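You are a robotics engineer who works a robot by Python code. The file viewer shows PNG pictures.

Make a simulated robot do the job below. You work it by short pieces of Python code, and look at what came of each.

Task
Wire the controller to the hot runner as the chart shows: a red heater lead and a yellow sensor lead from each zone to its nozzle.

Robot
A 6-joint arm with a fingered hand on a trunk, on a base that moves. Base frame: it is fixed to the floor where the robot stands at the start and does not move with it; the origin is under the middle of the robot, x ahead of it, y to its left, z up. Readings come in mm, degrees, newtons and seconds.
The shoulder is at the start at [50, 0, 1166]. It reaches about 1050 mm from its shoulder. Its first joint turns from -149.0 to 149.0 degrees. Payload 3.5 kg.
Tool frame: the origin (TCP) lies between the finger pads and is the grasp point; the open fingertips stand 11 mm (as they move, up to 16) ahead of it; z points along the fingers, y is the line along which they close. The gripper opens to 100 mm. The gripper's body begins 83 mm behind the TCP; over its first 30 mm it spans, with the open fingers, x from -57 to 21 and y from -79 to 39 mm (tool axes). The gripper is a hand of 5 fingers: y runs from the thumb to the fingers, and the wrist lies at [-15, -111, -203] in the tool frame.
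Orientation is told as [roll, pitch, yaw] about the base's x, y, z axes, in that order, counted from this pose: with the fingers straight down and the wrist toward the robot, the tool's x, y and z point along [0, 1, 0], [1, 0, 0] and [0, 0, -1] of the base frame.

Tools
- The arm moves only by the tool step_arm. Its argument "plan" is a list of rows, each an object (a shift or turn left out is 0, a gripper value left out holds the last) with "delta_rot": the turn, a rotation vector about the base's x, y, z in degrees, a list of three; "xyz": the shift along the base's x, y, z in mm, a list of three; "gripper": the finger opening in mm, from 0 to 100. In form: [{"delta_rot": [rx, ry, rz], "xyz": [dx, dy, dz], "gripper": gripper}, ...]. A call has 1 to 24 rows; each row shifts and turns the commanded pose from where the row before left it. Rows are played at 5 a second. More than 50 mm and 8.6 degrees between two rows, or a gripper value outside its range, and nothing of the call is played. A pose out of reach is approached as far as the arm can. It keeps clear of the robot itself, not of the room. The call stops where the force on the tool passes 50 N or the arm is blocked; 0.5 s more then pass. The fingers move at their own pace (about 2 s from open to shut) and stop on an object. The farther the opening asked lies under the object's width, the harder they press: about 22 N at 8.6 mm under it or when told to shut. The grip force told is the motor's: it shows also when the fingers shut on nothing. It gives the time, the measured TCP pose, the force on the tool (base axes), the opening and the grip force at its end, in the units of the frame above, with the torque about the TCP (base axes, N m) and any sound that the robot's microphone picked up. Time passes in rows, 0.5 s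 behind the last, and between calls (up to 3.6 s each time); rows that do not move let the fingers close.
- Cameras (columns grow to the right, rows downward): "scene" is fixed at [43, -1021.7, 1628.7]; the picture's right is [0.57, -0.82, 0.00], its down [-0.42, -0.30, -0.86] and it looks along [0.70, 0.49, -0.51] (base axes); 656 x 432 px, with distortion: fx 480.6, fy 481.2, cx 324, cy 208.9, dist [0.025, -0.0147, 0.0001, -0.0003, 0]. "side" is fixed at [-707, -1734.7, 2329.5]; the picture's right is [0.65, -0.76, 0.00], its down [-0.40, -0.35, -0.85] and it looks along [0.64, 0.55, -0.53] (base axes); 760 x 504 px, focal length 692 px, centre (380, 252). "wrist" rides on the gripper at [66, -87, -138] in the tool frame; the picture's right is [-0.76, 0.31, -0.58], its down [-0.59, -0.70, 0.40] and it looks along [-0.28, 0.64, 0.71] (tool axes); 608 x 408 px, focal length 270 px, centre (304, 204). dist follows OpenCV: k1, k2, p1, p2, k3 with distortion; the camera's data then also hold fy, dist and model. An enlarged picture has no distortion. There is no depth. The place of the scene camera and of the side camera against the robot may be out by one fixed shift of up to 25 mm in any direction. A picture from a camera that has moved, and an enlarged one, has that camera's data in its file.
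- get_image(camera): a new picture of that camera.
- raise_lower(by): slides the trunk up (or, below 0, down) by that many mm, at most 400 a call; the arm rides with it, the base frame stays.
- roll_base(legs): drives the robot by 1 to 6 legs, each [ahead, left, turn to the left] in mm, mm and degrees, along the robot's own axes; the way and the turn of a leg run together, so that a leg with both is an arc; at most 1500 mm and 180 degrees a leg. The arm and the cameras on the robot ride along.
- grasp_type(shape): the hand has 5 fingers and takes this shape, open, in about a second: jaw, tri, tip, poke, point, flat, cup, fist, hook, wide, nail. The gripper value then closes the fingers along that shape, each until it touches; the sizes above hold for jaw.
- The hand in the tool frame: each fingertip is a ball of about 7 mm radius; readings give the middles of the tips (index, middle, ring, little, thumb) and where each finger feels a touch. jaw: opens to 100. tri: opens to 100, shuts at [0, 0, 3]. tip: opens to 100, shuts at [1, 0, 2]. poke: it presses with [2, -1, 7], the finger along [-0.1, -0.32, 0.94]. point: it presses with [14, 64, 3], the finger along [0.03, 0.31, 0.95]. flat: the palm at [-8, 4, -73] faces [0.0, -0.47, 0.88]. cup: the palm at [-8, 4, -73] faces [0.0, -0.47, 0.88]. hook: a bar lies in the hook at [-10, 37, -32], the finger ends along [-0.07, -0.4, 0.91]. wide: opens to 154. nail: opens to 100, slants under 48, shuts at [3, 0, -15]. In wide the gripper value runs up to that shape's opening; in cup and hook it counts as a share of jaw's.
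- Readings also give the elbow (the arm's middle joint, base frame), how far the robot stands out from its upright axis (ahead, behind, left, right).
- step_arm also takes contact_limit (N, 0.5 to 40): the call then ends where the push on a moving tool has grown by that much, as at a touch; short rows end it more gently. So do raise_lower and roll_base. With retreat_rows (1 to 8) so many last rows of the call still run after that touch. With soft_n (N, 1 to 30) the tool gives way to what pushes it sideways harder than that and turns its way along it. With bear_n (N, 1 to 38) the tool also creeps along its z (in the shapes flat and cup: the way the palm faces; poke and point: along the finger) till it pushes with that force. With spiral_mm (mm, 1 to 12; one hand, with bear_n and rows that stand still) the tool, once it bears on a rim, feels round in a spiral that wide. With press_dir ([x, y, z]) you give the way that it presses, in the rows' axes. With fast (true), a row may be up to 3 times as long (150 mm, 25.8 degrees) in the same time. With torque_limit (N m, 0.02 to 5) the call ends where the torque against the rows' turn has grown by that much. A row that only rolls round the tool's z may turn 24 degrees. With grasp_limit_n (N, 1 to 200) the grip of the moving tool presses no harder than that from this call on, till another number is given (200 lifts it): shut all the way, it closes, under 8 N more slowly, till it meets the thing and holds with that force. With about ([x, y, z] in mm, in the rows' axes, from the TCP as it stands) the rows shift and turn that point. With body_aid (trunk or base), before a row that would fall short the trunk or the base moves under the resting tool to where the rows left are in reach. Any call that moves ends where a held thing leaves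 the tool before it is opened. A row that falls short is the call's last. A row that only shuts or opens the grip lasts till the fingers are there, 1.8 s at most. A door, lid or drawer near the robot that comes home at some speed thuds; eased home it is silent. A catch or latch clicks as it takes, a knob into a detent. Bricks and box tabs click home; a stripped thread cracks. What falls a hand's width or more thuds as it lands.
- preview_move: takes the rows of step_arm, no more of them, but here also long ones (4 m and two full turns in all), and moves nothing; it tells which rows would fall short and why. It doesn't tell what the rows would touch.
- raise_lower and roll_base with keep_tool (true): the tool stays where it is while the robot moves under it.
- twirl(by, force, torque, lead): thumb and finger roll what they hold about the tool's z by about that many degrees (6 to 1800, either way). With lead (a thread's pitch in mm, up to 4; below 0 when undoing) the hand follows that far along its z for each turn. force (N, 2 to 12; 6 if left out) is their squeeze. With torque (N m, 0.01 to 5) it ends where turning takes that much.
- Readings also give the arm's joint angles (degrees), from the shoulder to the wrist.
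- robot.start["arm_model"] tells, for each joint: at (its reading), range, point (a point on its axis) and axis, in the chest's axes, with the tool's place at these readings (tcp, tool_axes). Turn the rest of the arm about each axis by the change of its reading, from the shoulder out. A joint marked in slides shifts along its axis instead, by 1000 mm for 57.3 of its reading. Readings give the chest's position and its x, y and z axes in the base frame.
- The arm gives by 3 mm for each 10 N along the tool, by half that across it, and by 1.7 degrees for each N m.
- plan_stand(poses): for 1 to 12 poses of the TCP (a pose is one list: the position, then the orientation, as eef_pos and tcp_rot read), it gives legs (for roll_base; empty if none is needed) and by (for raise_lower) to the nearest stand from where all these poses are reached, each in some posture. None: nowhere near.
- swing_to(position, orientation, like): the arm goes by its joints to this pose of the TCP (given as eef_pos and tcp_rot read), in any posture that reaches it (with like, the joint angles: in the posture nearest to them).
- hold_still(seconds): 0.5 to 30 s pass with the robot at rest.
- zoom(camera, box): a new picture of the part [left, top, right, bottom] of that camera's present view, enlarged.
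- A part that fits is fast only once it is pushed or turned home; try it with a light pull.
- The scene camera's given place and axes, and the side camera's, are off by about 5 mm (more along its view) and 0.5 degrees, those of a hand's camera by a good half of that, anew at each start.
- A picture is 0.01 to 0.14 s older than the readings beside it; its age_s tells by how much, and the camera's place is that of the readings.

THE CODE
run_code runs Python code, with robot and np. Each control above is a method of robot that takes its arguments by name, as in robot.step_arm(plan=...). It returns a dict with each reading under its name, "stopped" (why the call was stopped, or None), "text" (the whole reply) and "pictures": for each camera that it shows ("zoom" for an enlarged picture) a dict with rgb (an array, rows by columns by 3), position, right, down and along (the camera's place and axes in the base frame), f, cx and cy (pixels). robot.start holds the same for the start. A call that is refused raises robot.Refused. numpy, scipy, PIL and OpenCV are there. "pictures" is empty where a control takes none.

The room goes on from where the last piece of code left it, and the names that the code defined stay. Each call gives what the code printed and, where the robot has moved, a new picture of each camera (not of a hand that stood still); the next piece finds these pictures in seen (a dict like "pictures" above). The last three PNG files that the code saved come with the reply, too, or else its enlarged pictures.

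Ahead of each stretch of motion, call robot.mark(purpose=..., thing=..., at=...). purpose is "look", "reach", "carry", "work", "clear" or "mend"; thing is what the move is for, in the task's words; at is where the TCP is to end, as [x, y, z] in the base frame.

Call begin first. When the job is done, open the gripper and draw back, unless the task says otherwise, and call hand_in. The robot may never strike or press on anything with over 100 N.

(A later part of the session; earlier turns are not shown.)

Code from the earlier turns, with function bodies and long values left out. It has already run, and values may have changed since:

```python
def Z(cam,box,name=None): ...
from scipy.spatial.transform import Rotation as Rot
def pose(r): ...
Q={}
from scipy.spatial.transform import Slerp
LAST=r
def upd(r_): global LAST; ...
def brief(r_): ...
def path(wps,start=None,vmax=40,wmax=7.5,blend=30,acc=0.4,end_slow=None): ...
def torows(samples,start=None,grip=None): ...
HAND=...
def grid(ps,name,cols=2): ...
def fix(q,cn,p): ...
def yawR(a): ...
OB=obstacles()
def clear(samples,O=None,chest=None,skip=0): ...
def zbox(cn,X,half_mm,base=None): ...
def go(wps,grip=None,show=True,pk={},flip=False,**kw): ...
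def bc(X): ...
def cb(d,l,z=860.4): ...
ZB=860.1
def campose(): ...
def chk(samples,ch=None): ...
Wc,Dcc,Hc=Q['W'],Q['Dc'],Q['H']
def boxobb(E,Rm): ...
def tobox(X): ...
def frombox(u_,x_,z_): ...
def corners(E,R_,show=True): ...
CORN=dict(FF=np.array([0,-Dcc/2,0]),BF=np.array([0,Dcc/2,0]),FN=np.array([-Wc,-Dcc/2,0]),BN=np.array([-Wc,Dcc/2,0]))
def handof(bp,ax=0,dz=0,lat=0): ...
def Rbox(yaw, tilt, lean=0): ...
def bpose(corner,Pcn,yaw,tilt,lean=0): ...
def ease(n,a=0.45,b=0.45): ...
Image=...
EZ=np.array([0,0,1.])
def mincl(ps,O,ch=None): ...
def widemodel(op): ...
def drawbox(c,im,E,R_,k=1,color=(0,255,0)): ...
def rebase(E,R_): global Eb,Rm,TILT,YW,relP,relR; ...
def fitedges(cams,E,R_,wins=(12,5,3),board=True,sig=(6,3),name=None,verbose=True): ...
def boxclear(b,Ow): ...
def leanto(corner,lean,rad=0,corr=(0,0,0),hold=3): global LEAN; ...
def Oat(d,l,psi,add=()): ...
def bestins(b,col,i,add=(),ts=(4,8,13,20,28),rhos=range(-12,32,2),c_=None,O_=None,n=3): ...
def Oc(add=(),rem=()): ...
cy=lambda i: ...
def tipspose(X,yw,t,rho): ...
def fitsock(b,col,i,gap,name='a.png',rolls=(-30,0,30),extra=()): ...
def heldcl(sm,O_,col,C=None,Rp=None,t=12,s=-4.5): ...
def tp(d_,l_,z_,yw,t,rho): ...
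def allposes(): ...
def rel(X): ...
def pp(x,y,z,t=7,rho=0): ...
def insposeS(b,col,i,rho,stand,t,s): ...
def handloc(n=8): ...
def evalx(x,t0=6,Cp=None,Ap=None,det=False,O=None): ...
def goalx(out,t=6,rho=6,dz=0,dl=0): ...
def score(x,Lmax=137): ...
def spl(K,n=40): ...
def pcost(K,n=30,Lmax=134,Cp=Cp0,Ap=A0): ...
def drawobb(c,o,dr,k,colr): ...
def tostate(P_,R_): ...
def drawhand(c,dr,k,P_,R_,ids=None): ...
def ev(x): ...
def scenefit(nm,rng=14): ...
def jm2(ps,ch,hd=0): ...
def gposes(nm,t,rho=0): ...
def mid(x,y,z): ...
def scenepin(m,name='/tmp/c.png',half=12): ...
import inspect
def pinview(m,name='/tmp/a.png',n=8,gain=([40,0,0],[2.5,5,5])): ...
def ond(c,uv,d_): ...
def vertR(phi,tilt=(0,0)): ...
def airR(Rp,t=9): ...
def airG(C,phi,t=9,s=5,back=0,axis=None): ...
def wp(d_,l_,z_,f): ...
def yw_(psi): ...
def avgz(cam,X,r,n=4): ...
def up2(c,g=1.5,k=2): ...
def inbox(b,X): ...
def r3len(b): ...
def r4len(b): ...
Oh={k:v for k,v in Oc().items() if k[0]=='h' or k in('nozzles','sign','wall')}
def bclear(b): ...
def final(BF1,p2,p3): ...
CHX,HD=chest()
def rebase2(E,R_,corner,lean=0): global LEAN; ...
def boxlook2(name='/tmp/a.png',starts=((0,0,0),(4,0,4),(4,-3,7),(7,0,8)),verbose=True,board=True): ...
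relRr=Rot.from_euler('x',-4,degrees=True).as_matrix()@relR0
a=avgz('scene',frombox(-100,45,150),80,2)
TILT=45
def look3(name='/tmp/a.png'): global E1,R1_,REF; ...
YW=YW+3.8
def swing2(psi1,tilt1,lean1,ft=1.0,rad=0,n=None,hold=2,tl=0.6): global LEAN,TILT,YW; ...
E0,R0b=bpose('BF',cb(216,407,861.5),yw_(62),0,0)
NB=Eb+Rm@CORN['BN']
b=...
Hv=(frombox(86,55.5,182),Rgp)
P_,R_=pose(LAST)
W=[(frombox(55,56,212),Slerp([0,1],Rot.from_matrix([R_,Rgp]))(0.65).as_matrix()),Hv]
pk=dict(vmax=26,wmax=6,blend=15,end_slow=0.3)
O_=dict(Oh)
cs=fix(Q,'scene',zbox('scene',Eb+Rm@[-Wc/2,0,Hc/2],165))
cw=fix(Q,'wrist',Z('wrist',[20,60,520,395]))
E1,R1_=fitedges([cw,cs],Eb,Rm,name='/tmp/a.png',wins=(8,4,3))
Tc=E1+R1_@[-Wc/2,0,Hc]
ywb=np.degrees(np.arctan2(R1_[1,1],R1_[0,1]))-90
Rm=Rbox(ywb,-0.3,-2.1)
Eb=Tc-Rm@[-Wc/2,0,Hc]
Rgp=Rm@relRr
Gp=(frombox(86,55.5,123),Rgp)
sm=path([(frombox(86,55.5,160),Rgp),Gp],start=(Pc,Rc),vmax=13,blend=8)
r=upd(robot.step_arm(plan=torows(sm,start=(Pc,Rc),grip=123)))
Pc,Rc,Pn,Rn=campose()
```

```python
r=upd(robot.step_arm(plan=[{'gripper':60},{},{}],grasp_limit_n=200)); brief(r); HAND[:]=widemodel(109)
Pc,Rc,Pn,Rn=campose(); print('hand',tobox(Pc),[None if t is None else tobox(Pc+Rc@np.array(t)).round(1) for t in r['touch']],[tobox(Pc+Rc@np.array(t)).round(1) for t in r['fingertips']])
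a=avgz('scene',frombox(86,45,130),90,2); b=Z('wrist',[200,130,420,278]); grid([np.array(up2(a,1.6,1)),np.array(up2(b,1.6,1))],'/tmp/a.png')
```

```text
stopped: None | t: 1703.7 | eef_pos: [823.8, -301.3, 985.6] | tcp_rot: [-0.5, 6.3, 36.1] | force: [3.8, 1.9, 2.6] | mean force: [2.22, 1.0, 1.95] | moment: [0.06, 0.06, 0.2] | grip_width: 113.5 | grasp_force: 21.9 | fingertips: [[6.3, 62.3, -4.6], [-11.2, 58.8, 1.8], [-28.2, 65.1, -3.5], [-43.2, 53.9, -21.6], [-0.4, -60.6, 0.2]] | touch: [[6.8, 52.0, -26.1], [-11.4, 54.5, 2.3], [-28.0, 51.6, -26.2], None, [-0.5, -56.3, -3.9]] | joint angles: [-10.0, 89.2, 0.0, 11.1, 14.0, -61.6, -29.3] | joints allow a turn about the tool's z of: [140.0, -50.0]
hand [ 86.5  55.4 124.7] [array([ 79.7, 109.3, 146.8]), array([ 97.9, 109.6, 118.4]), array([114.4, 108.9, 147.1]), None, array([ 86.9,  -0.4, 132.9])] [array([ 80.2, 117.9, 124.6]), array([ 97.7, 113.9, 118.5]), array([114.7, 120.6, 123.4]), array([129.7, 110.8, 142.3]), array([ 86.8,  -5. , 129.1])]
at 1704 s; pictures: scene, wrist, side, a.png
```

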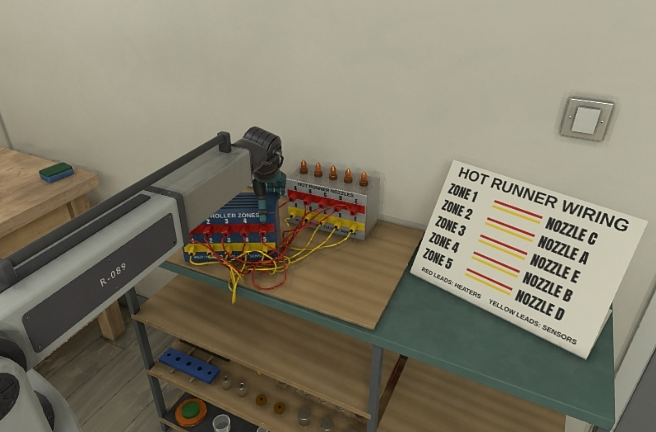

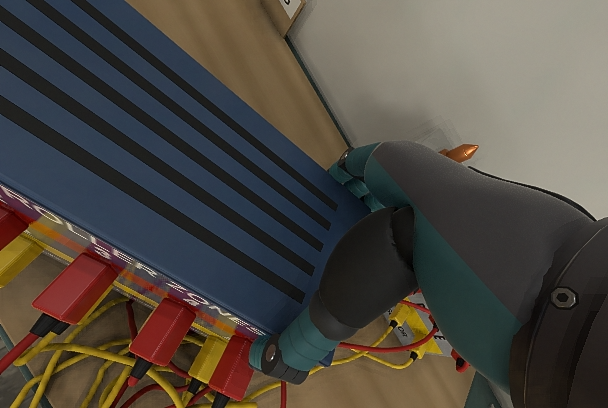

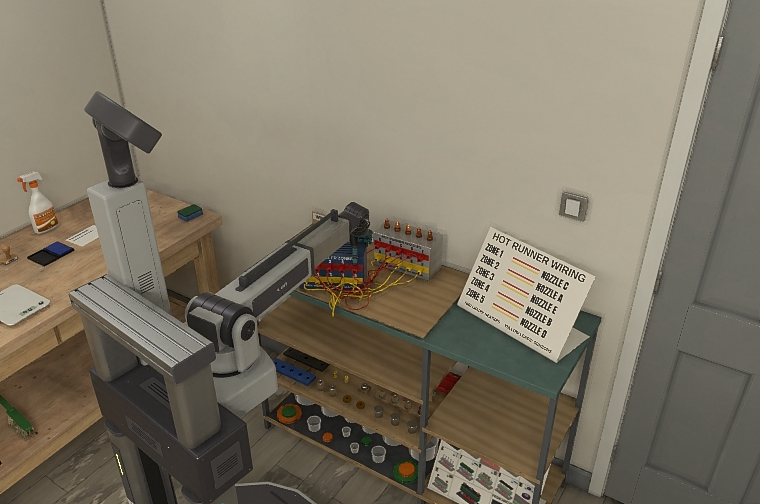

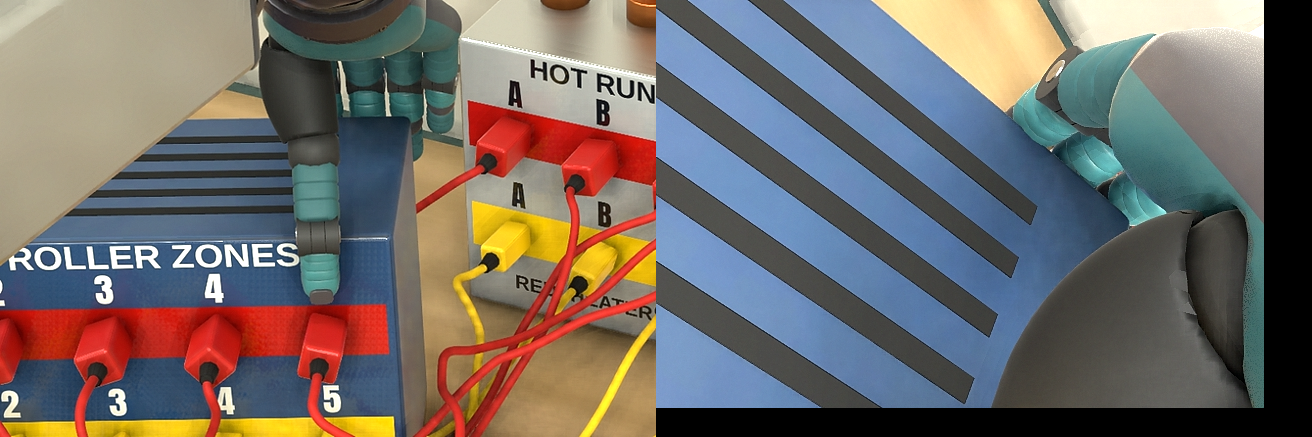

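```python
def bF(r,R_):
    F=R_.T@np.array(r['force']); M=R_.T@np.array(r['moment']); tt=r.get('touch')
    print('t',r['t'],'F u,back,up',F.round(1),'M',M.round(2),'touch z',None if not tt else [None if t is None else t[2] for t in tt],r['stopped'],r.get('heard')); return F,M
def lowswing(corner,psis,lift,sg,lean1,fmax=12):
    """sg=+1: near end lifted (tilt>0); sg=-1: far end lifted"""
    global Eb,Rm
    rebase(Eb,Rm); L0=float(np.degrees(np.arcsin(Rm[2,1]))); Pp=Eb+Rm@CORN[corner]; T0=TILT; yw=YW
    def hp(y,t,l,k):
        b=bpose(corner,Pp,y,t,l); p,R_=handof(b); return p+(yawR(y)[:,0]*sg*3.0+EZ*5.0)*k,R_
    cur=handof((Eb,Rm))
    def run(sm):
        nonlocal cur
        assert not chk(sm); r=upd(robot.step_arm(plan=torows(sm,start=cur))); cur=sm[-1]; return r
    t1=T0+sg*lift
    r=run([hp(yw,T0+sg*lift*f,L0+(lean1-L0)*g,k) for f,g,k in ((0,0,0.6),(0.2,0.3,1),(0.55,0.7,1),(0.85,1,1),(1,1,1))]); F,M=bF(r,Rbox(yw,0,0))
    ok=not r['stopped'] and F[2]<-11
    for p in psis:
        if not ok: break
        y1=yw_(p); n=int(np.ceil(abs(y1-yw)/2.3))+1
        r=run([hp(yw+(y1-yw)*f,t1+sg*0.5*f,lean1,1) for f in ease(n,0.55,0.55)]); yw=y1; t1+=sg*0.5; F,M=bF(r,Rbox(yw,0,0))
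        ok=not r['stopped'] and abs(F[1])<fmax and F[2]<-9
    if not r['stopped']:
        t2=T0+sg*2.4; r=run([hp(yw,t1+(t2-t1)*f,lean1,1) for f in (0.3,0.7,1)]); F,M=bF(r,Rbox(yw,0,0))
        for i in range(5):
            if F[2]>-3 or r['stopped']: break
            dz=min(5,-F[2]*0.4); dv=-(yawR(yw)[:,0]*sg*0.5+EZ*0.86)*dz-yawR(yw)[:,1]*0
            r=upd(robot.step_arm(plan=[{'xyz':[float(x) for x in dv]}])); F,M=bF(r,Rbox(yw,0,0))
    Eb,Rm=bpose(corner,Pp,yw,T0,lean1); return r
Pc,Rc,Pn,Rn=campose(); REF=(Rc.T@(Eb-Pc),Rc.T@Rm)
robot.mark(purpose='carry',thing='controller (swing its far end back toward its old place)',at=[float(x) for x in (lambda b:b[0]+b[1]@(Rm.T@(Pc-Eb)))(bpose('BN',Eb+Rm@CORN['BN'],yw_(45),0,-1.3))])
r=lowswing('BN',(53.5,45),4.8,-1,-1.4)
cs=fix(Q,'scene',zbox('scene',Eb+Rm@[-Wc/2,0,Hc/2],175)); cw=fix(Q,'wrist',Z('wrist',[0,0,608,408]))
E1,R1_=fitedges([cw,cs],Eb,Rm,name='/tmp/a.png',wins=(14,8,4,3),sig=(10,4)); corners(E1,R1_)
```

```text
psi 62.5 tilt -0.3 rel [-32.6   0.9 124.7]
t 1705.1 F u,back,up [  8.9  -3.4 -18. ] M [0.4 0.2 0.1] touch z [-25.7, 2.6, -24.3, None, -9.4] None None
t 1706.4 F u,back,up [  9.9  -4.7 -16.7] M [0.6 0.2 0.2] touch z [-25.2, 1.8, -23.9, None, -8.7] None None
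t 1708.1 F u,back,up [  8.7  -5.4 -17.1] M [0.6 0.2 0.1] touch z [-24.8, 1.9, -24.2, None, -9.8] None None
t 1709.1 F u,back,up [  7.6  -3.1 -14.9] M [0.4 0.1 0. ] touch z [-23.5, 2.9, -23.9, None, -9.2] None None
t 1709.8 F u,back,up [ 4.  -1.8 -6.9] M [0.2 0.1 0.1] touch z [-25.4, 1.7, -23.9, None, -8.9] None None
t 1710.5 F u,back,up [ 3.1 -1.4 -2.8] M [0.2 0.1 0.1] touch z [-24.8, 1.8, -23.3, None, -9.4] None None
n [32, 22] med 0.14 psi,tilt,lean [44.6 -0.3  0.7] {'FF': ([192.0, 443.0], 1.1), 'BF': ([269.0, 365.0], 2.5)}
{'FF': ([192.0, 443.0], np.float64(1.1)), 'BF': ([269.0, 365.0], np.float64(2.5)), 'FN': ([23.0, 276.0], np.float64(-0.1)), 'BN': ([99.0, 198.0], np.float64(1.3))}
at 1710 s; pictures: scene, wrist, side, a.png
```

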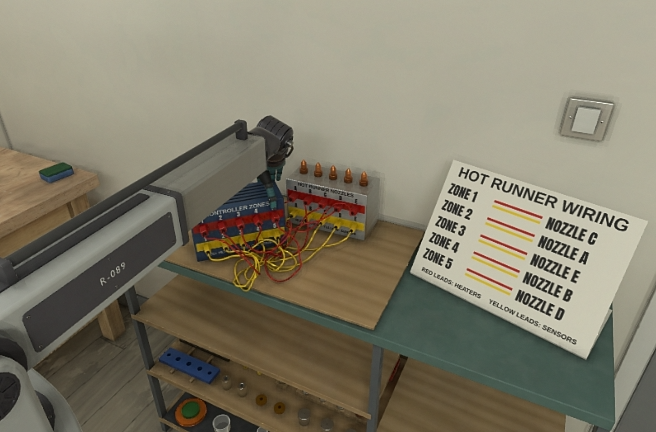

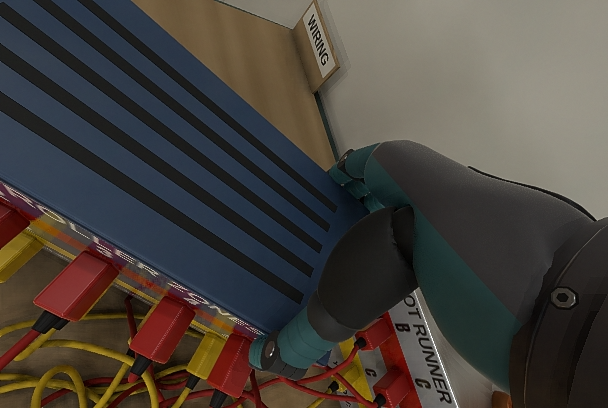

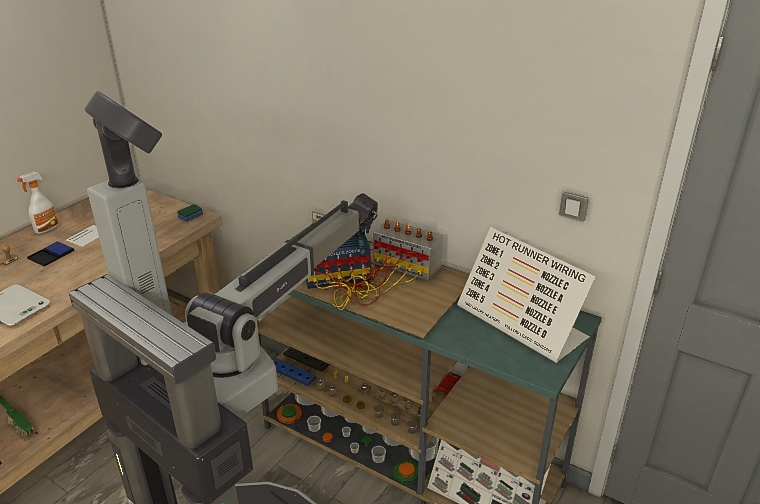

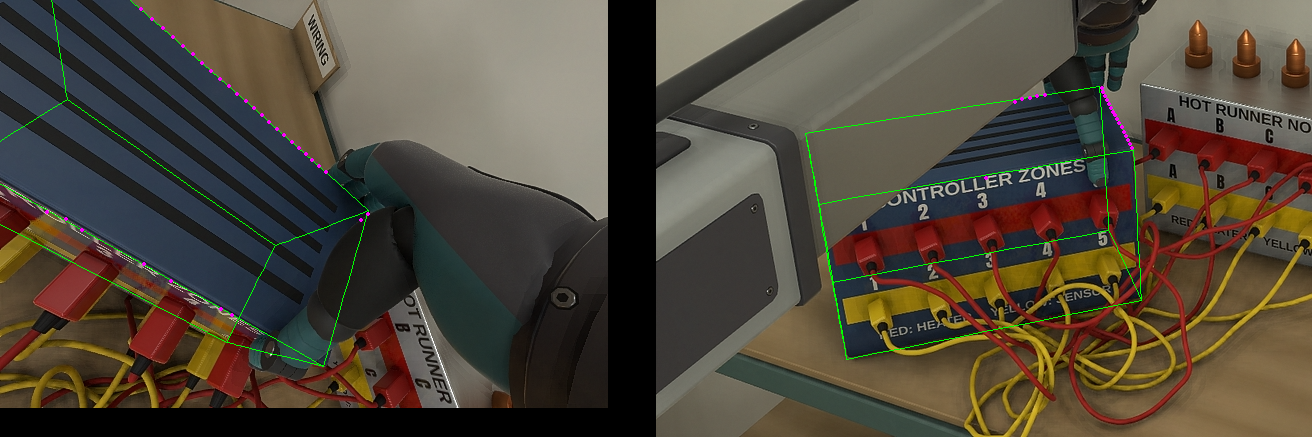

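```python
Pc,Rc,Pn,Rn=campose(); Eg,Rg=Pc+Rc@REF[0],Rc@REF[1]; print('by the hand:'); corners(Eg,Rg); print(r4len((Eg,Rg)),r4len((E1,R1_)))
up2(avgz('scene',cb(245,410,ZB+60),70,3),g=1.7,k=2).save('/tmp/b.png')
up2(avgz('side',cb(245,410,ZB+60),80,3),g=1.7,k=1).save('/tmp/c.png')
up2(Z('wrist',[310,290,470,398]),g=2,k=2).save('/tmp/a.png')
```

```text
by the hand:
{'FF': ([194.0, 450.0], np.float64(6.0)), 'BF': ([271.0, 372.0], np.float64(4.6)), 'FN': ([25.0, 282.0], np.float64(-3.6)), 'BN': ([102.0, 204.0], np.float64(-5.0))}
129.2716879466095 134.14761445373608
at 1710 s; pictures: b.png, c.png, a.png
```

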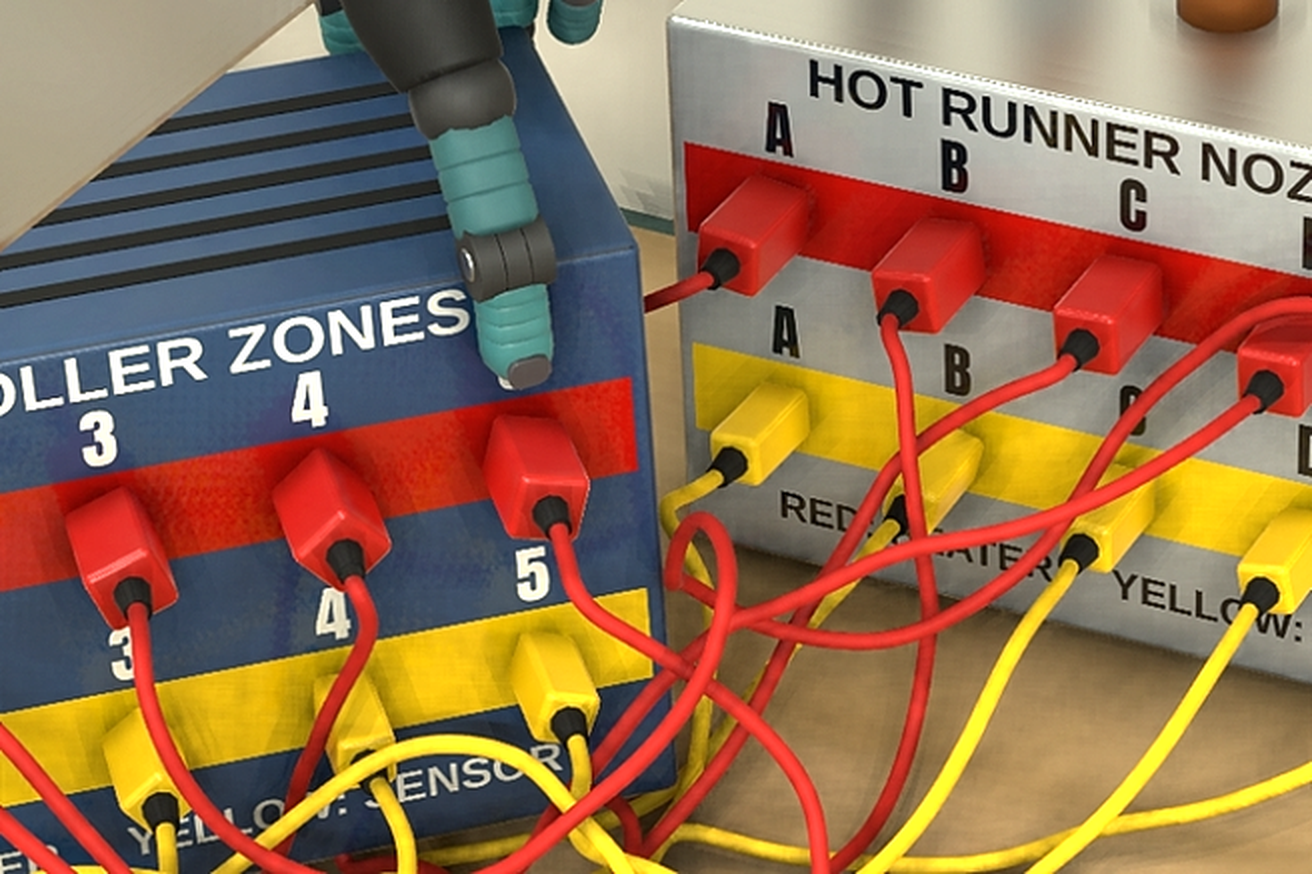

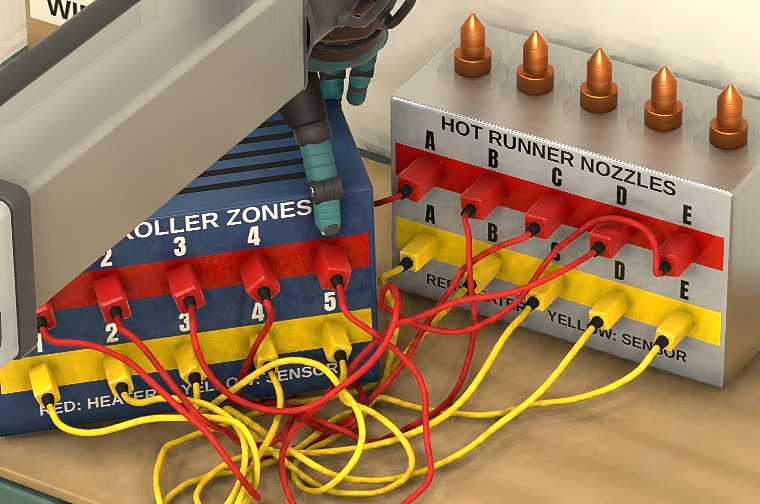

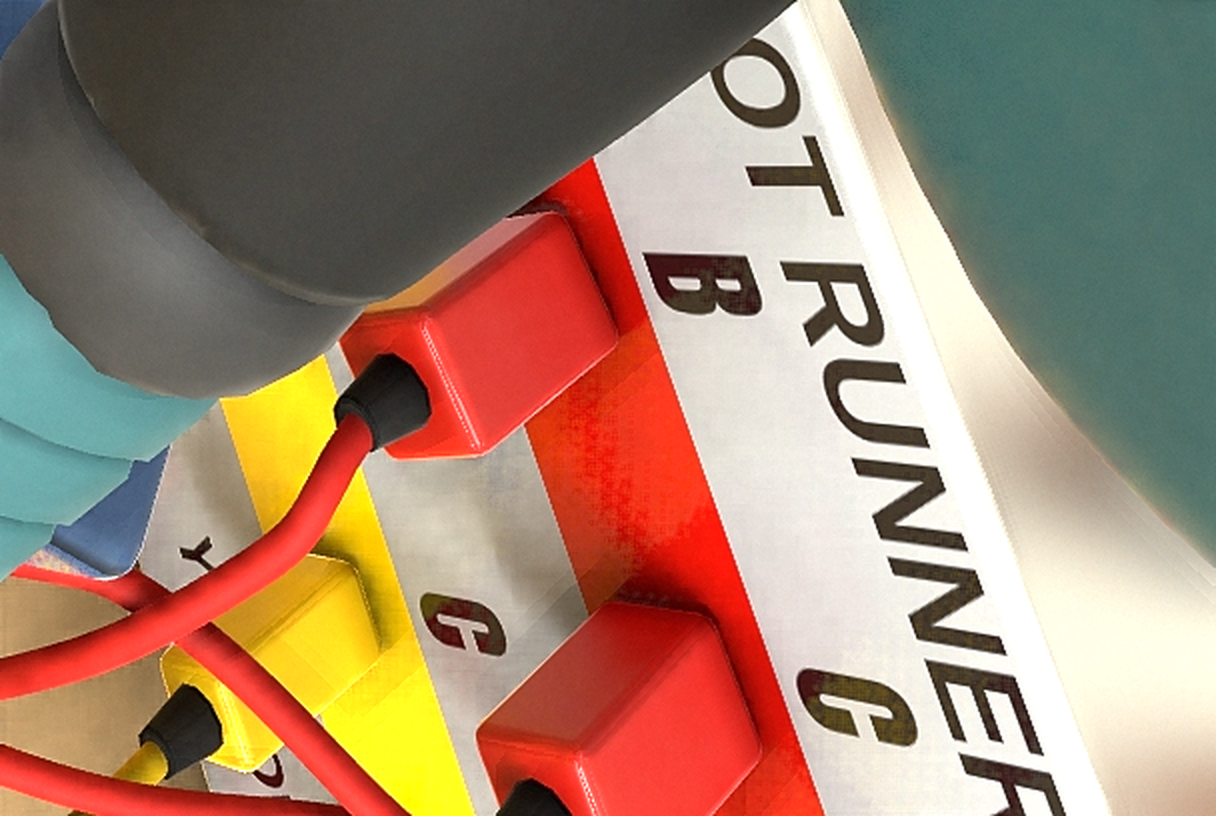

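```python
Tc=(E1+R1_@[-Wc/2,0,Hc]+Eg+Rg@[-Wc/2,0,Hc])/2; Tc[2]=ZB+Hc+1; Rm=Rbox(yw_(44.8),-0.5,-1.0); Eb=Tc-Rm@[-Wc/2,0,Hc]; OB['c']=boxobb(Eb,Rm); corners(Eb,Rm)
r=upd(robot.step_arm(plan=[{'gripper':126}])); brief(r); HAND[:]=widemodel(126)
P_,R_=pose(LAST); Rgp=Rm@relRr; Hv=(frombox(-100,55.5,178),Rgp); Gp=(frombox(-101,55.5,123),Rgp)
W=[(P_+EZ*50,R_),(frombox(-20,55.5,182),Rgp),Hv]; pk=dict(vmax=32,blend=14,end_slow=0.3); sm=path(W,**pk); O_=dict(Oh); O_['c']=OB['c']
print(len(sm),chk(sm+[Gp]),clear(sm,O_),jm2(sm+[Gp],CHX,HD),[round(mincl([s_],{'c':OB['c']})[0]) for s_ in sm])
assert not chk(sm) and mincl(sm,O_)[0]>3
robot.mark(purpose='reach',thing='controller (near end)',at=[float(x) for x in Gp[0]])
go(W,pk=pk)
cs=fix(Q,'scene',zbox('scene',Eb+Rm@[-Wc/2,0,Hc/2],175)); cw=fix(Q,'wrist',Z('wrist',[110,140,510,408]))
E1,R1_=fitedges([cw,cs],Eb,Rm,name='/tmp/a.png',wins=(12,8,4,3),sig=(10,4)); corners(E1,R1_); Pc,Rc,Pn,Rn=campose(); print((R1_.T@(Pc-E1)+[Wc/2,Dcc/2,0]).round(1))
```

```text
{'FF': ([190.0, 447.0], np.float64(3.0)), 'BF': ([267.0, 369.0], np.float64(1.1)), 'FN': ([21.0, 279.0], np.float64(0.9)), 'BN': ([98.0, 202.0], np.float64(-1.0))}
stopped: None | t: 1713.5 | eef_pos: [873.6, -267.4, 988.5] | tcp_rot: [-3.1, 5.7, 53.0] | force: [-0.7, 0.3, -0.5] | mean force: [0.43, 0.25, 0.13] | moment: [-0.02, 0.04, 0.01] | grip_width: 125.5 | grasp_force: 0.1 | fingertips: [[5.7, 68.3, -8.7], [-12.6, 71.1, -4.7], [-26.8, 70.3, -7.7], [-43.2, 65.0, -30.8], [-1.1, -71.1, -4.6]] | joint angles: [-10.7, 89.4, 0.0, 14.7, 20.4, -64.8, -47.5] | joints allow a turn about the tool's z of: [130.0, -40.0]
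10 [] {'h': (23.3, 0, 9), 'c': (3.1, 0, 0)} 20 [3, 16, 28, 29, 30, 31, 30, 29, 28, 28]
stopped: None | t: 1716.0 | eef_pos: [717.6, -156.7, 1041.2] | tcp_rot: [-0.5, 4.6, 53.7] | force: [0.3, -0.8, 0.1] | moment: [-0.01, 0.01, 0.01] | grip_width: 125.5 | grasp_force: 0.1 | fingertips: [[5.7, 68.3, -8.7], [-12.6, 71.1, -4.7], [-26.8, 70.3, -7.7], [-43.2, 65.0, -30.8], [-1.1, -71.1, -4.6]] | joint angles: [-22.5, 93.9, 0.0, 8.5, 17.2, -66.0, -33.8] | joints allow a turn about the tool's z of: [140.0, -40.0]
n [84, 68] med 0.34 psi,tilt,lean [45.6 -1.6  0.8] {'FF': ([192.0, 446.0], 3.6), 'BF': ([270.0, 370.0], 5.1)}
{'FF': ([192.0, 446.0], np.float64(3.6)), 'BF': ([270.0, 370.0], np.float64(5.1)), 'FN': ([25.0, 276.0], np.float64(-3.2)), 'BN': ([103.0, 200.0], np.float64(-1.7))}
[-99.2  57.4 183.6]
at 1716 s; pictures: scene, wrist, side, a.png
```

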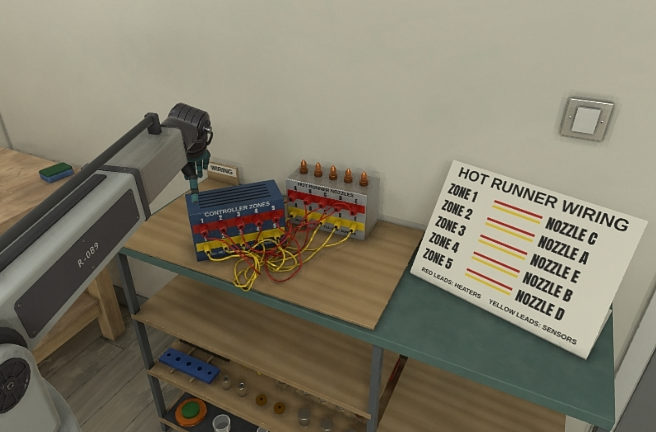

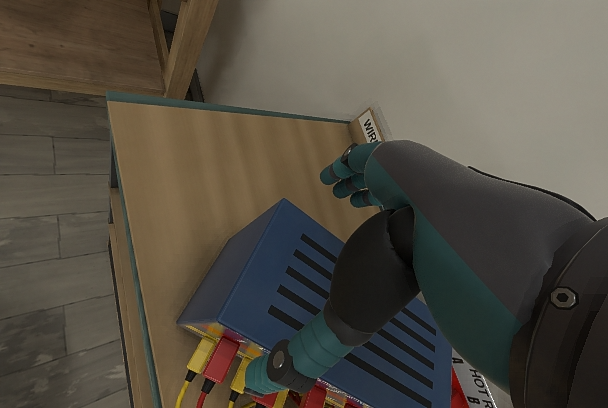

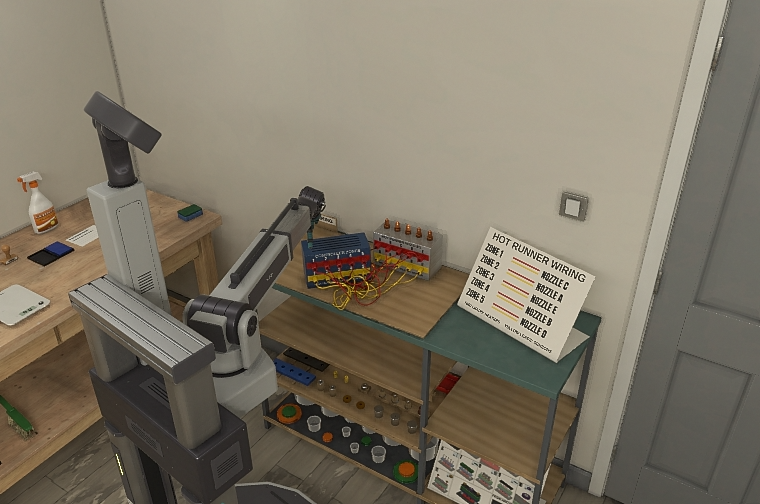

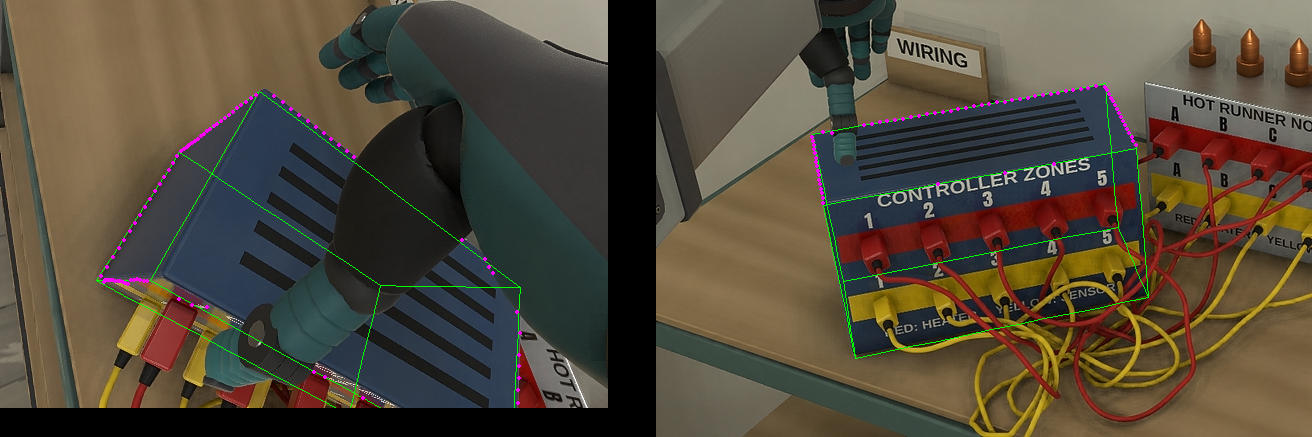

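```python
Tc=E1+R1_@[-Wc*0.8,0,Hc]; Rm=Rbox(yw_(45.4),-1.3,0); Eb=Tc-Rm@[-Wc*0.8,0,Hc]; OB['c']=boxobb(Eb,Rm); corners(Eb,Rm)
Rgp=Rm@relRr; Gp=(frombox(-101,56,123.5),Rgp)
Pc,Rc,Pn,Rn=campose(); sm=path([(frombox(-101,56,160),Rgp),Gp],start=(Pc,Rc),vmax=13,blend=8)
r=upd(robot.step_arm(plan=torows(sm,start=(Pc,Rc)))); brief(r)
Pc,Rc,Pn,Rn=campose(); print(tobox(Pc))
assert np.linalg.norm(r['force'])<3.5 and abs(tobox(Pc)[1]-56)<3
r=upd(robot.step_arm(plan=[{'gripper':60},{},{}],grasp_limit_n=200)); brief(r); HAND[:]=widemodel(109)
Pc,Rc,Pn,Rn=campose(); REF=(Rc.T@(Eb-Pc),Rc.T@Rm); E1,R1_=boxlook2(starts=((0,0,0),(0,1.5,0),(0,-1.5,0)))
```

```text
{'FF': ([191.0, 447.0], np.float64(3.2)), 'BF': ([268.0, 370.0], np.float64(3.2)), 'FN': ([24.0, 277.0], np.float64(-2.2)), 'BN': ([101.0, 200.0], np.float64(-2.2))}
stopped: None | t: 1717.7 | eef_pos: [719.2, -155.3, 979.6] | tcp_rot: [-1.0, 4.4, 53.2] | force: [0.1, 0.2, 0.5] | moment: [0.06, 0.02, -0.03] | grip_width: 125.6 | grasp_force: 0.0 | fingertips: [[6.3, 69.4, -8.1], [-12.6, 71.1, -4.7], [-26.8, 70.3, -7.7], [-43.2, 65.0, -30.8], [-1.1, -71.1, -4.6]] | touch: [[6.7, 54.7, -27.8], None, None, None, None] | joint angles: [-22.7, 88.3, 0.0, 8.3, 17.3, -60.0, -35.2] | joints allow a turn about the tool's z of: [150.0, -100.0]
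[-101.2   55.5  121.7]
stopped: None | t: 1719.2 | eef_pos: [721.0, -155.7, 981.7] | tcp_rot: [-1.1, 4.3, 53.7] | force: [3.1, 1.9, 4.4] | mean force: [1.51, 1.86, 3.03] | moment: [-0.02, 0.03, 0.27] | grip_width: 115.4 | grasp_force: 22.2 | fingertips: [[6.9, 63.7, -5.7], [-11.1, 61.0, 2.6], [-28.3, 66.1, -5.1], [-43.3, 60.0, -24.9], [-0.2, -59.9, 1.7]] | touch: [[8.2, 54.2, -26.1], [-11.2, 56.1, 1.3], [-28.6, 53.4, -25.6], [-44.5, 52.3, -26.5], [-0.1, -55.0, -3.2]] | joint angles: [-22.7, 88.5, 0.0, 8.3, 17.5, -60.3, -35.7] | joints allow a turn about the tool's z of: [150.0, -100.0]
scores [-10, -9, -10] n [60, 60] psi,tilt,lean [45.1 -1.5 -0.5] {'FF': ([192.0, 446.0], 4.5), 'BF': ([269.0, 369.0], 3.6)}
hand [-101.6, 55.4, 124.5] turn [-0.5 -0.2  0.3] touch [[-110.0, 111.2, 146.9], [-90.7, 111.3, 119.4], [-73.2, 110.5, 146.3], [-101.1, 0.7, 131.4]] tips z [125.9, 117.7, 125.0, 145.1, 126.8]
at 1719 s; pictures: scene, wrist, side, a.png
```

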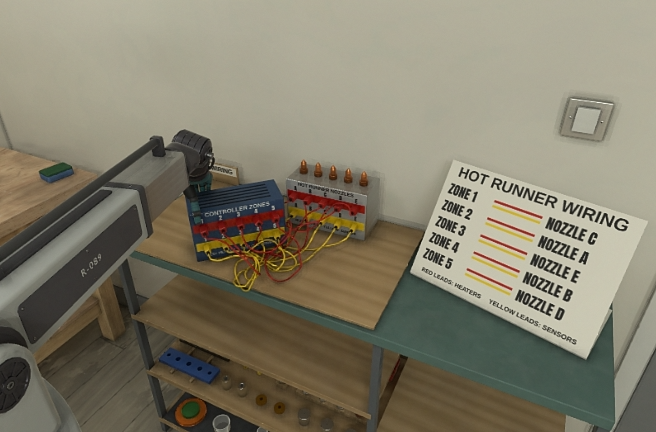

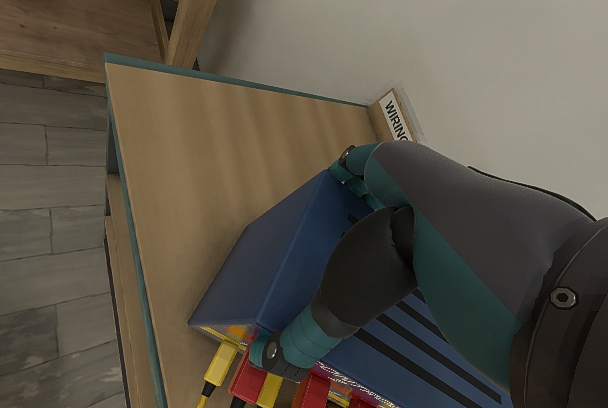

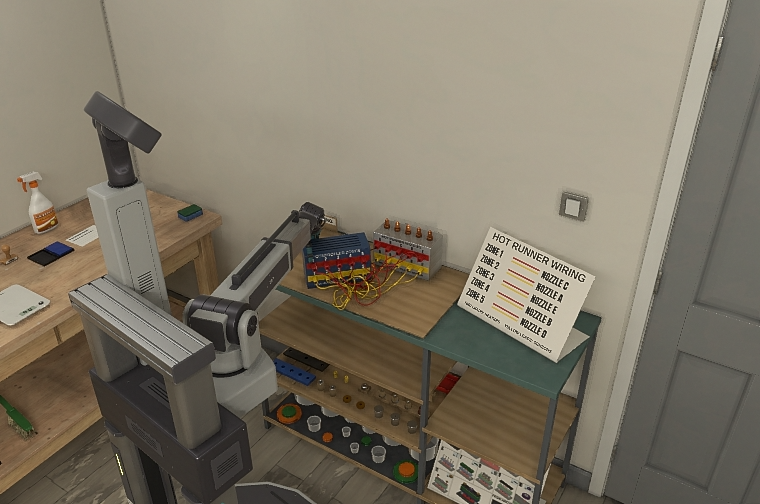

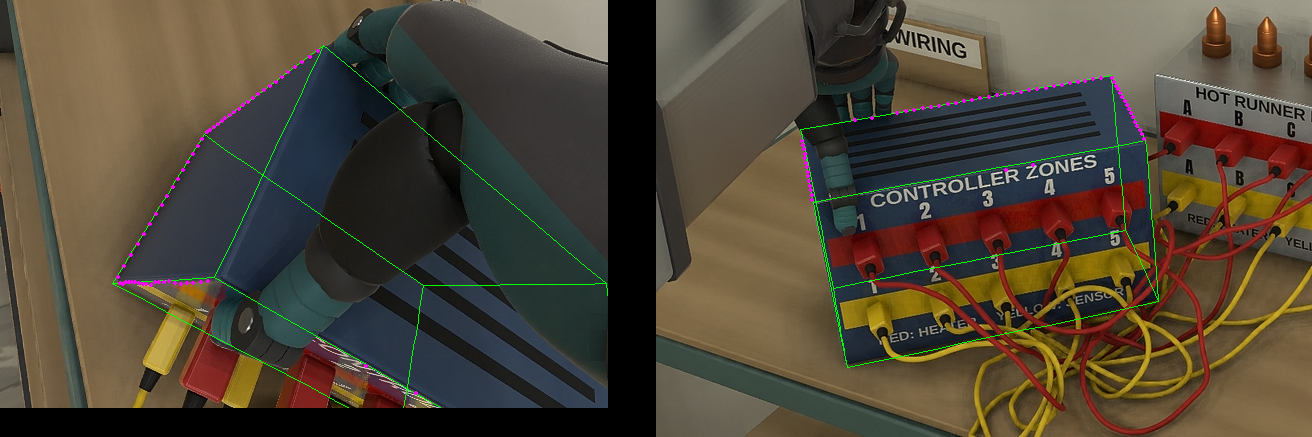

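```python
Eb,Rm=E1,R1_; Pc,Rc,Pn,Rn=campose(); REF=(Rc.T@(Eb-Pc),Rc.T@Rm)
ims=[]; Ro=Rbox(yw_(5.75),0,0); Eo=cb(147,326,860.5)-Ro@[-Wc/2,0,0]
for cn,box in (('scene',(190,160,390,293)),('side',(290,210,450,317))):
    c=fix(Q,cn,robot.start['pictures'][cn]); k=5
    im=Image.fromarray(np.asarray(c['rgb'])); im=im.resize((im.width*k,im.height*k),Image.LANCZOS); drawbox(c,im,Eo,Ro,k=k)
    ims.append(np.array(im.crop([x*k for x in box])))
grid(ims,'/tmp/a.png')
for p3 in (33,32,31,30,29):
    b3=bpose('FF',Eb+Rm@CORN['FF'],yw_(p3),-1.3,-0.5); c=bc(b3[0]+b3[1]@[-Wc/2,0,Hc/2]); print(p3,'r4',round(r4len(b3)),c.round(),round(np.hypot(*(c-[147,326]))),bclear(b3),bc(b3[0]+b3[1]@CORN['FN']).round())
```

```text
33 r4 141 [120. 334.] 28 (37.4, 'hy0b') [ -8. 317.]
32 r4 142 [119. 336.] 30 (38.5, 'hy0b') [-10. 320.]
31 r4 143 [117. 337.] 32 (39.5, 'hy0b') [-12. 324.]
30 r4 144 [115. 338.] 35 (40.6, 'hy0b') [-15. 327.]
29 r4 145 [113. 340.] 37 (41.6, 'hy0b') [-17. 331.]
at 1719 s; pictures: a.png
```

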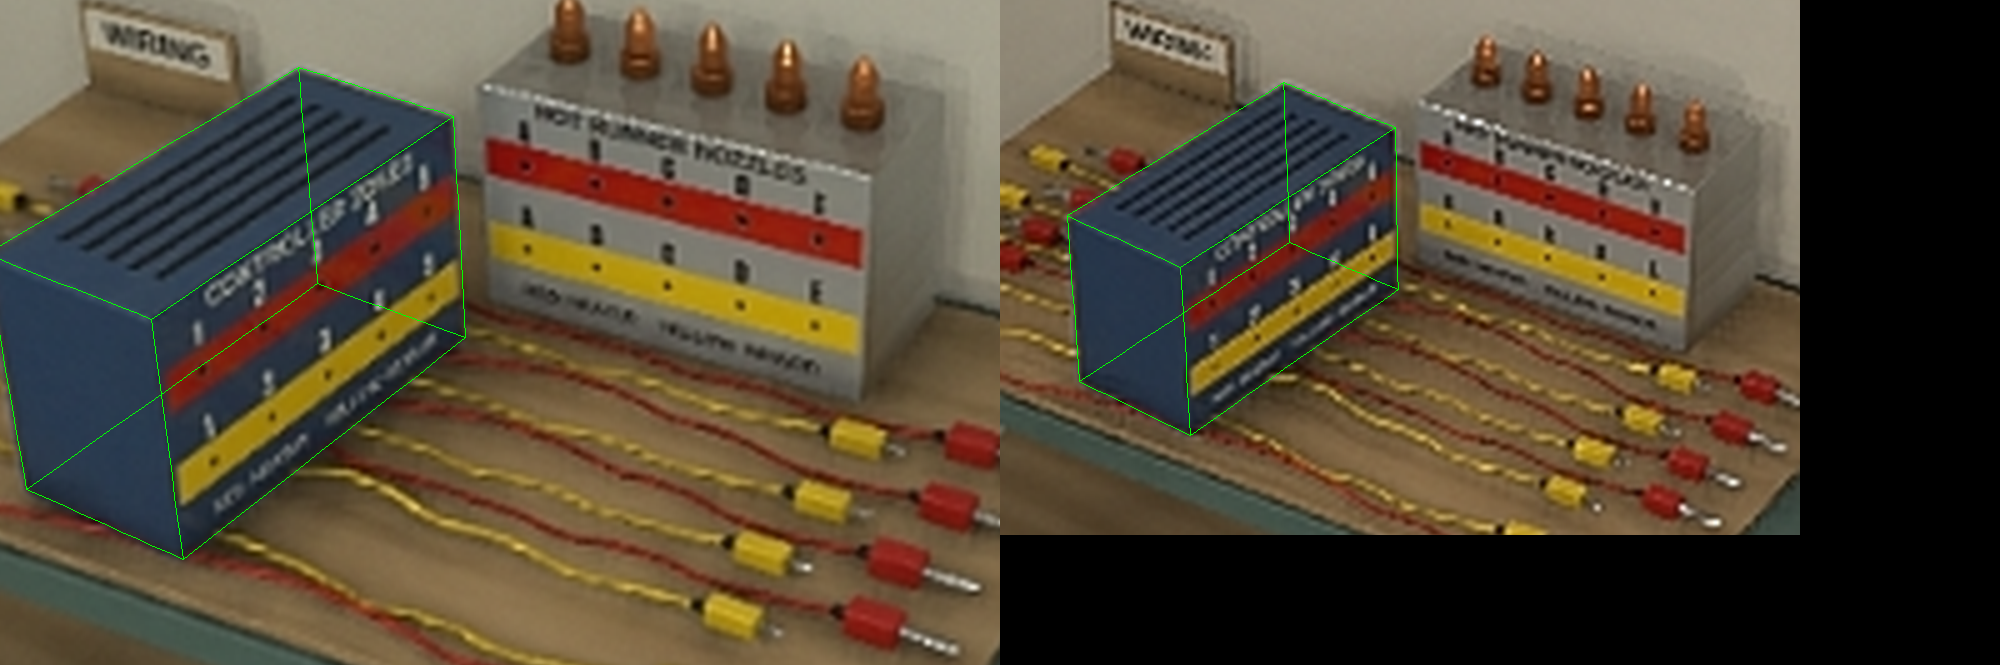

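```python
src=inspect.getsource(lowswing).replace("(yawR(y)[:,0]*sg*3.0+EZ*5.0)*k","(yawR(y)[:,0]*sg*3.0+EZ*5.0)*k+(yawR(y)[:,0]*sg*0.85-EZ*0.52)*2.2*min(1,abs(t-T0)/lift)")
exec(src)
robot.mark(purpose='carry',thing='controller (swing its near end back to where it stood)',at=[float(x) for x in (lambda b:b[0]+b[1]@(Rm.T@(Pc-Eb)))(bpose('FF',Eb+Rm@CORN['FF'],yw_(30.5),-1.3,-0.5))])
r=lowswing('FF',(38,30.3),9.0,1,-0.6)
E1,R1_=boxlook2(starts=((0,0,0),(0,1.5,0),(3,0,3))); corners(E1,R1_); c=bc(E1+R1_@[-Wc/2,0,Hc/2]); print(c,np.hypot(*(c-[147,326])),r4len((E1,R1_)))
up2(avgz('scene',cb(245,410,ZB+60),70,3),g=1.7,k=1).save('/tmp/b.png')
```

```text
psi 45.1 tilt -1.5 rel [-220.7    0.9  124.5]
t 1720.7 F u,back,up [-10.    6.1 -15.3] M [ 0.1 -0.1  0.5] touch z [-22.4, -15.4, -22.6, -23.2, -2.9] None None
t 1722.2 F u,back,up [ -9.7   6.2 -15.2] M [ 0.1 -0.1  0.3] touch z [-22.1, -16.0, -23.0, -23.7, -2.7] None None
t 1723.5 F u,back,up [ -8.8   6.3 -14.6] M [ 0.1 -0.2  0.2] touch z [-21.8, 1.7, -22.4, -23.0, -3.5] None None
t 1724.7 F u,back,up [-2.5  8.6 -6.3] M [ 0.1 -0.1  0.1] touch z [-21.4, -15.8, -22.8, -22.6, -3.5] None None
t 1725.4 F u,back,up [-3.9  8.1 -4.9] M [ 0.  -0.2  0.2] touch z [-22.2, -16.1, -23.1, -24.4, -2.7] None None
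t 1725.9 F u,back,up [-1.3  8.6 -1.8] M [-0.  -0.1  0.1] touch z [-21.6, -15.7, -23.0, -23.9, -2.6] None None
scores [-4, -3, -2] n [59, 56] psi,tilt,lean [30.9 -0.8 -0.3] {'FF': ([196.0, 446.0], 2.8), 'BF': ([252.0, 352.0], 2.1)}
hand [-101.1, 52.8, 128.6] turn [ 0.2 -1.6 -0.3] touch [[-109.1, 110.7, 146.4], [-90.5, 110.2, 139.9], [-72.9, 108.8, 146.8], [-102.7, 0.4, 134.9]] tips z [130.3, 122.5, 127.9, 147.8, 131.3]
{'FF': ([196.0, 446.0], np.float64(2.8)), 'BF': ([252.0, 352.0], np.float64(2.1)), 'FN': ([-8.0, 323.0], np.float64(-0.4)), 'BN': ([48.0, 230.0], np.float64(-1.0))}
[121.3 336.7] 27.813192734405796 143.84164141918748
at 1726 s; pictures: scene, wrist, side, a.png, b.png
```

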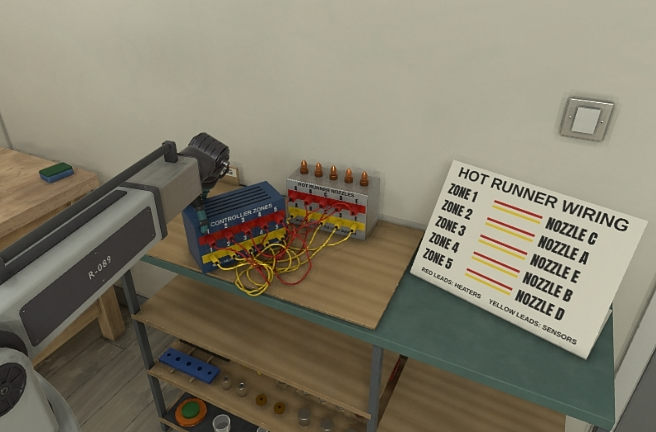

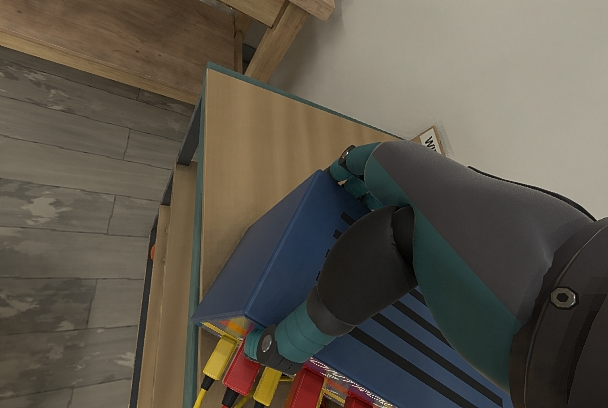

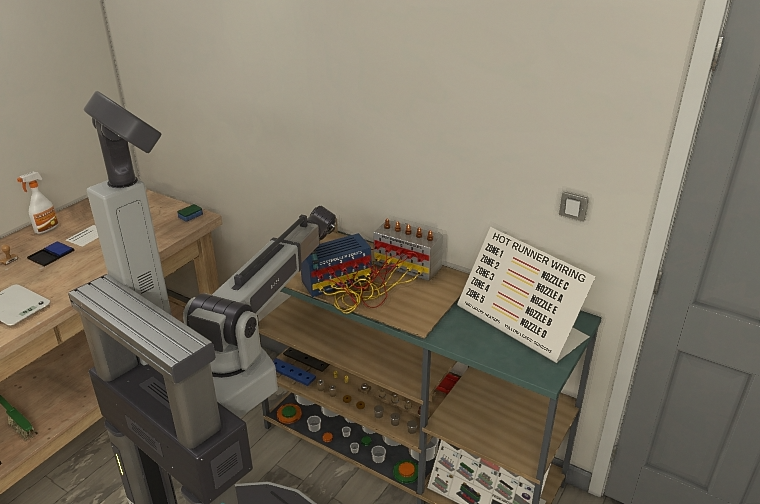

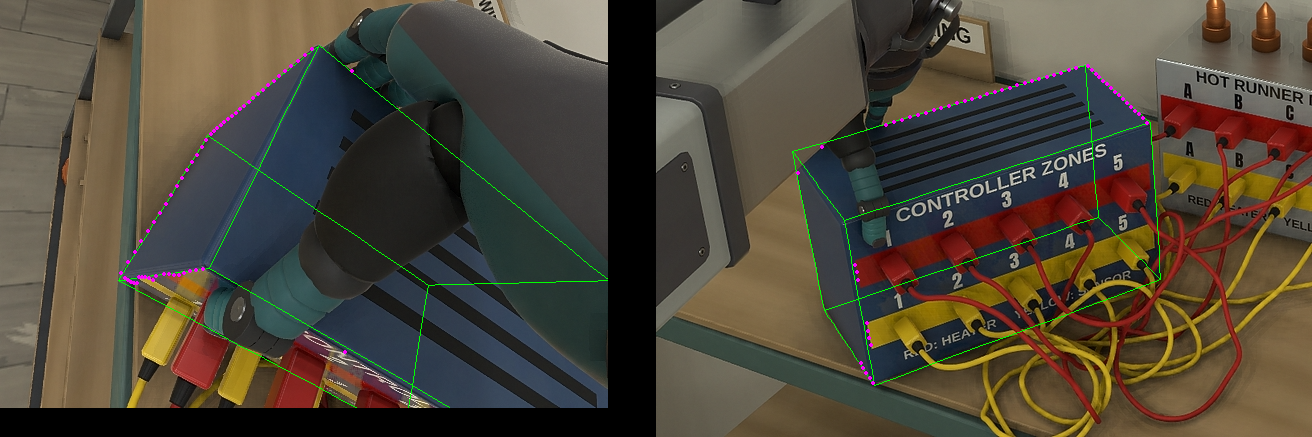

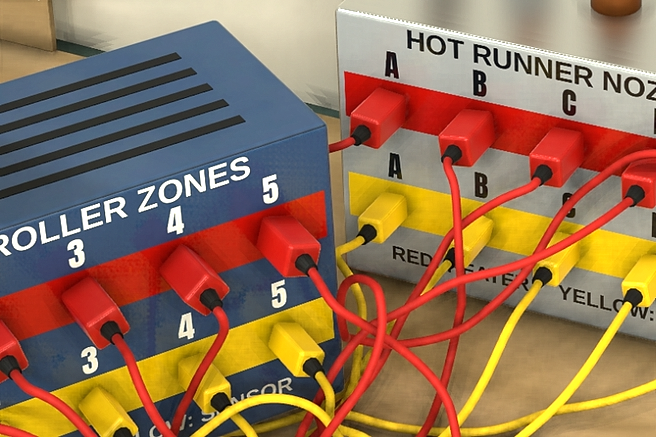

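```python
Eb,Rm=E1,R1_; OB['c']=boxobb(Eb,Rm); P_,R_=pose(LAST)
robot.mark(purpose='clear',thing='controller',at=[float(x) for x in P_+EZ*80])
r=upd(robot.step_arm(plan=[{'xyz':[float(x) for x in Rm[:,1]*2.2]},{'gripper':132}])); brief(r); HAND[:]=widemodel(132)
r=upd(robot.step_arm(plan=[{'xyz':[0,0,z]} for z in (6,12,18,20,16,8)])); brief(r)
cs=fix(Q,'scene',zbox('scene',Eb+Rm@[-Wc/2,0,Hc/2],175)); cw=fix(Q,'wrist',Z('wrist',[110,140,510,408]))
E1,R1_=fitedges([cw,cs],Eb,Rm,name='/tmp/a.png',wins=(8,4,3)); corners(E1,R1_); c=bc(E1+R1_@[-Wc/2,0,Hc/2]); print(c,np.hypot(*(c-[147,326])))
up2(avgz('scene',cb(95,410,ZB+65),115,4),g=1.5,k=2).save('/tmp/b.png')
up2(avgz('scene',cb(275,510,ZB+70),105,4),g=1.5,k=2).save('/tmp/c.png')
```

```text
stopped: None | t: 1727.9 | eef_pos: [686.8, -200.4, 988.7] | tcp_rot: [1.3, 4.3, 68.1] | force: [-0.7, -0.6, -0.1] | moment: [0.03, 0.03, 0.01] | grip_width: 133.4 | grasp_force: 0.0 | fingertips: [[6.2, 72.5, -10.8], [-10.9, 73.3, -7.1], [-27.9, 73.5, -9.8], [-43.4, 68.1, -31.8], [0.6, -74.7, -5.2]] | joint angles: [-17.9, 89.0, 0.0, 6.9, 27.0, -69.6, -54.4] | joints allow a turn about the tool's z of: [160.0, -30.0]
stopped: None | t: 1729.5 | eef_pos: [686.8, -200.2, 1069.8] | tcp_rot: [1.2, 4.3, 68.1] | force: [-0.6, 0.0, 0.3] | moment: [0.04, 0.0, 0.01] | grip_width: 133.0 | grasp_force: 0.1 | fingertips: [[6.5, 70.9, -11.1], [-10.9, 73.3, -7.1], [-27.9, 73.5, -9.8], [-43.4, 68.1, -31.8], [0.6, -74.7, -5.2]] | joint angles: [-17.8, 96.6, 0.0, 7.2, 25.9, -76.4, -50.9] | joints allow a turn about the tool's z of: [150.0, -20.0]
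n [97, 67] med 0.39 psi,tilt,lean [31.5 -1.  -0. ] {'FF': ([195.0, 448.0], 3.5), 'BF': ([252.0, 355.0], 3.5)}
{'FF': ([195.0, 448.0], np.float64(3.5)), 'BF': ([252.0, 355.0], np.float64(3.5)), 'FN': ([-8.0, 324.0], np.float64(-0.5)), 'BN': ([49.0, 231.0], np.float64(-0.6))}
[121.2 338.9] 28.795816402308827
at 1730 s; pictures: scene, wrist, side, a.png, b.png, c.png
```

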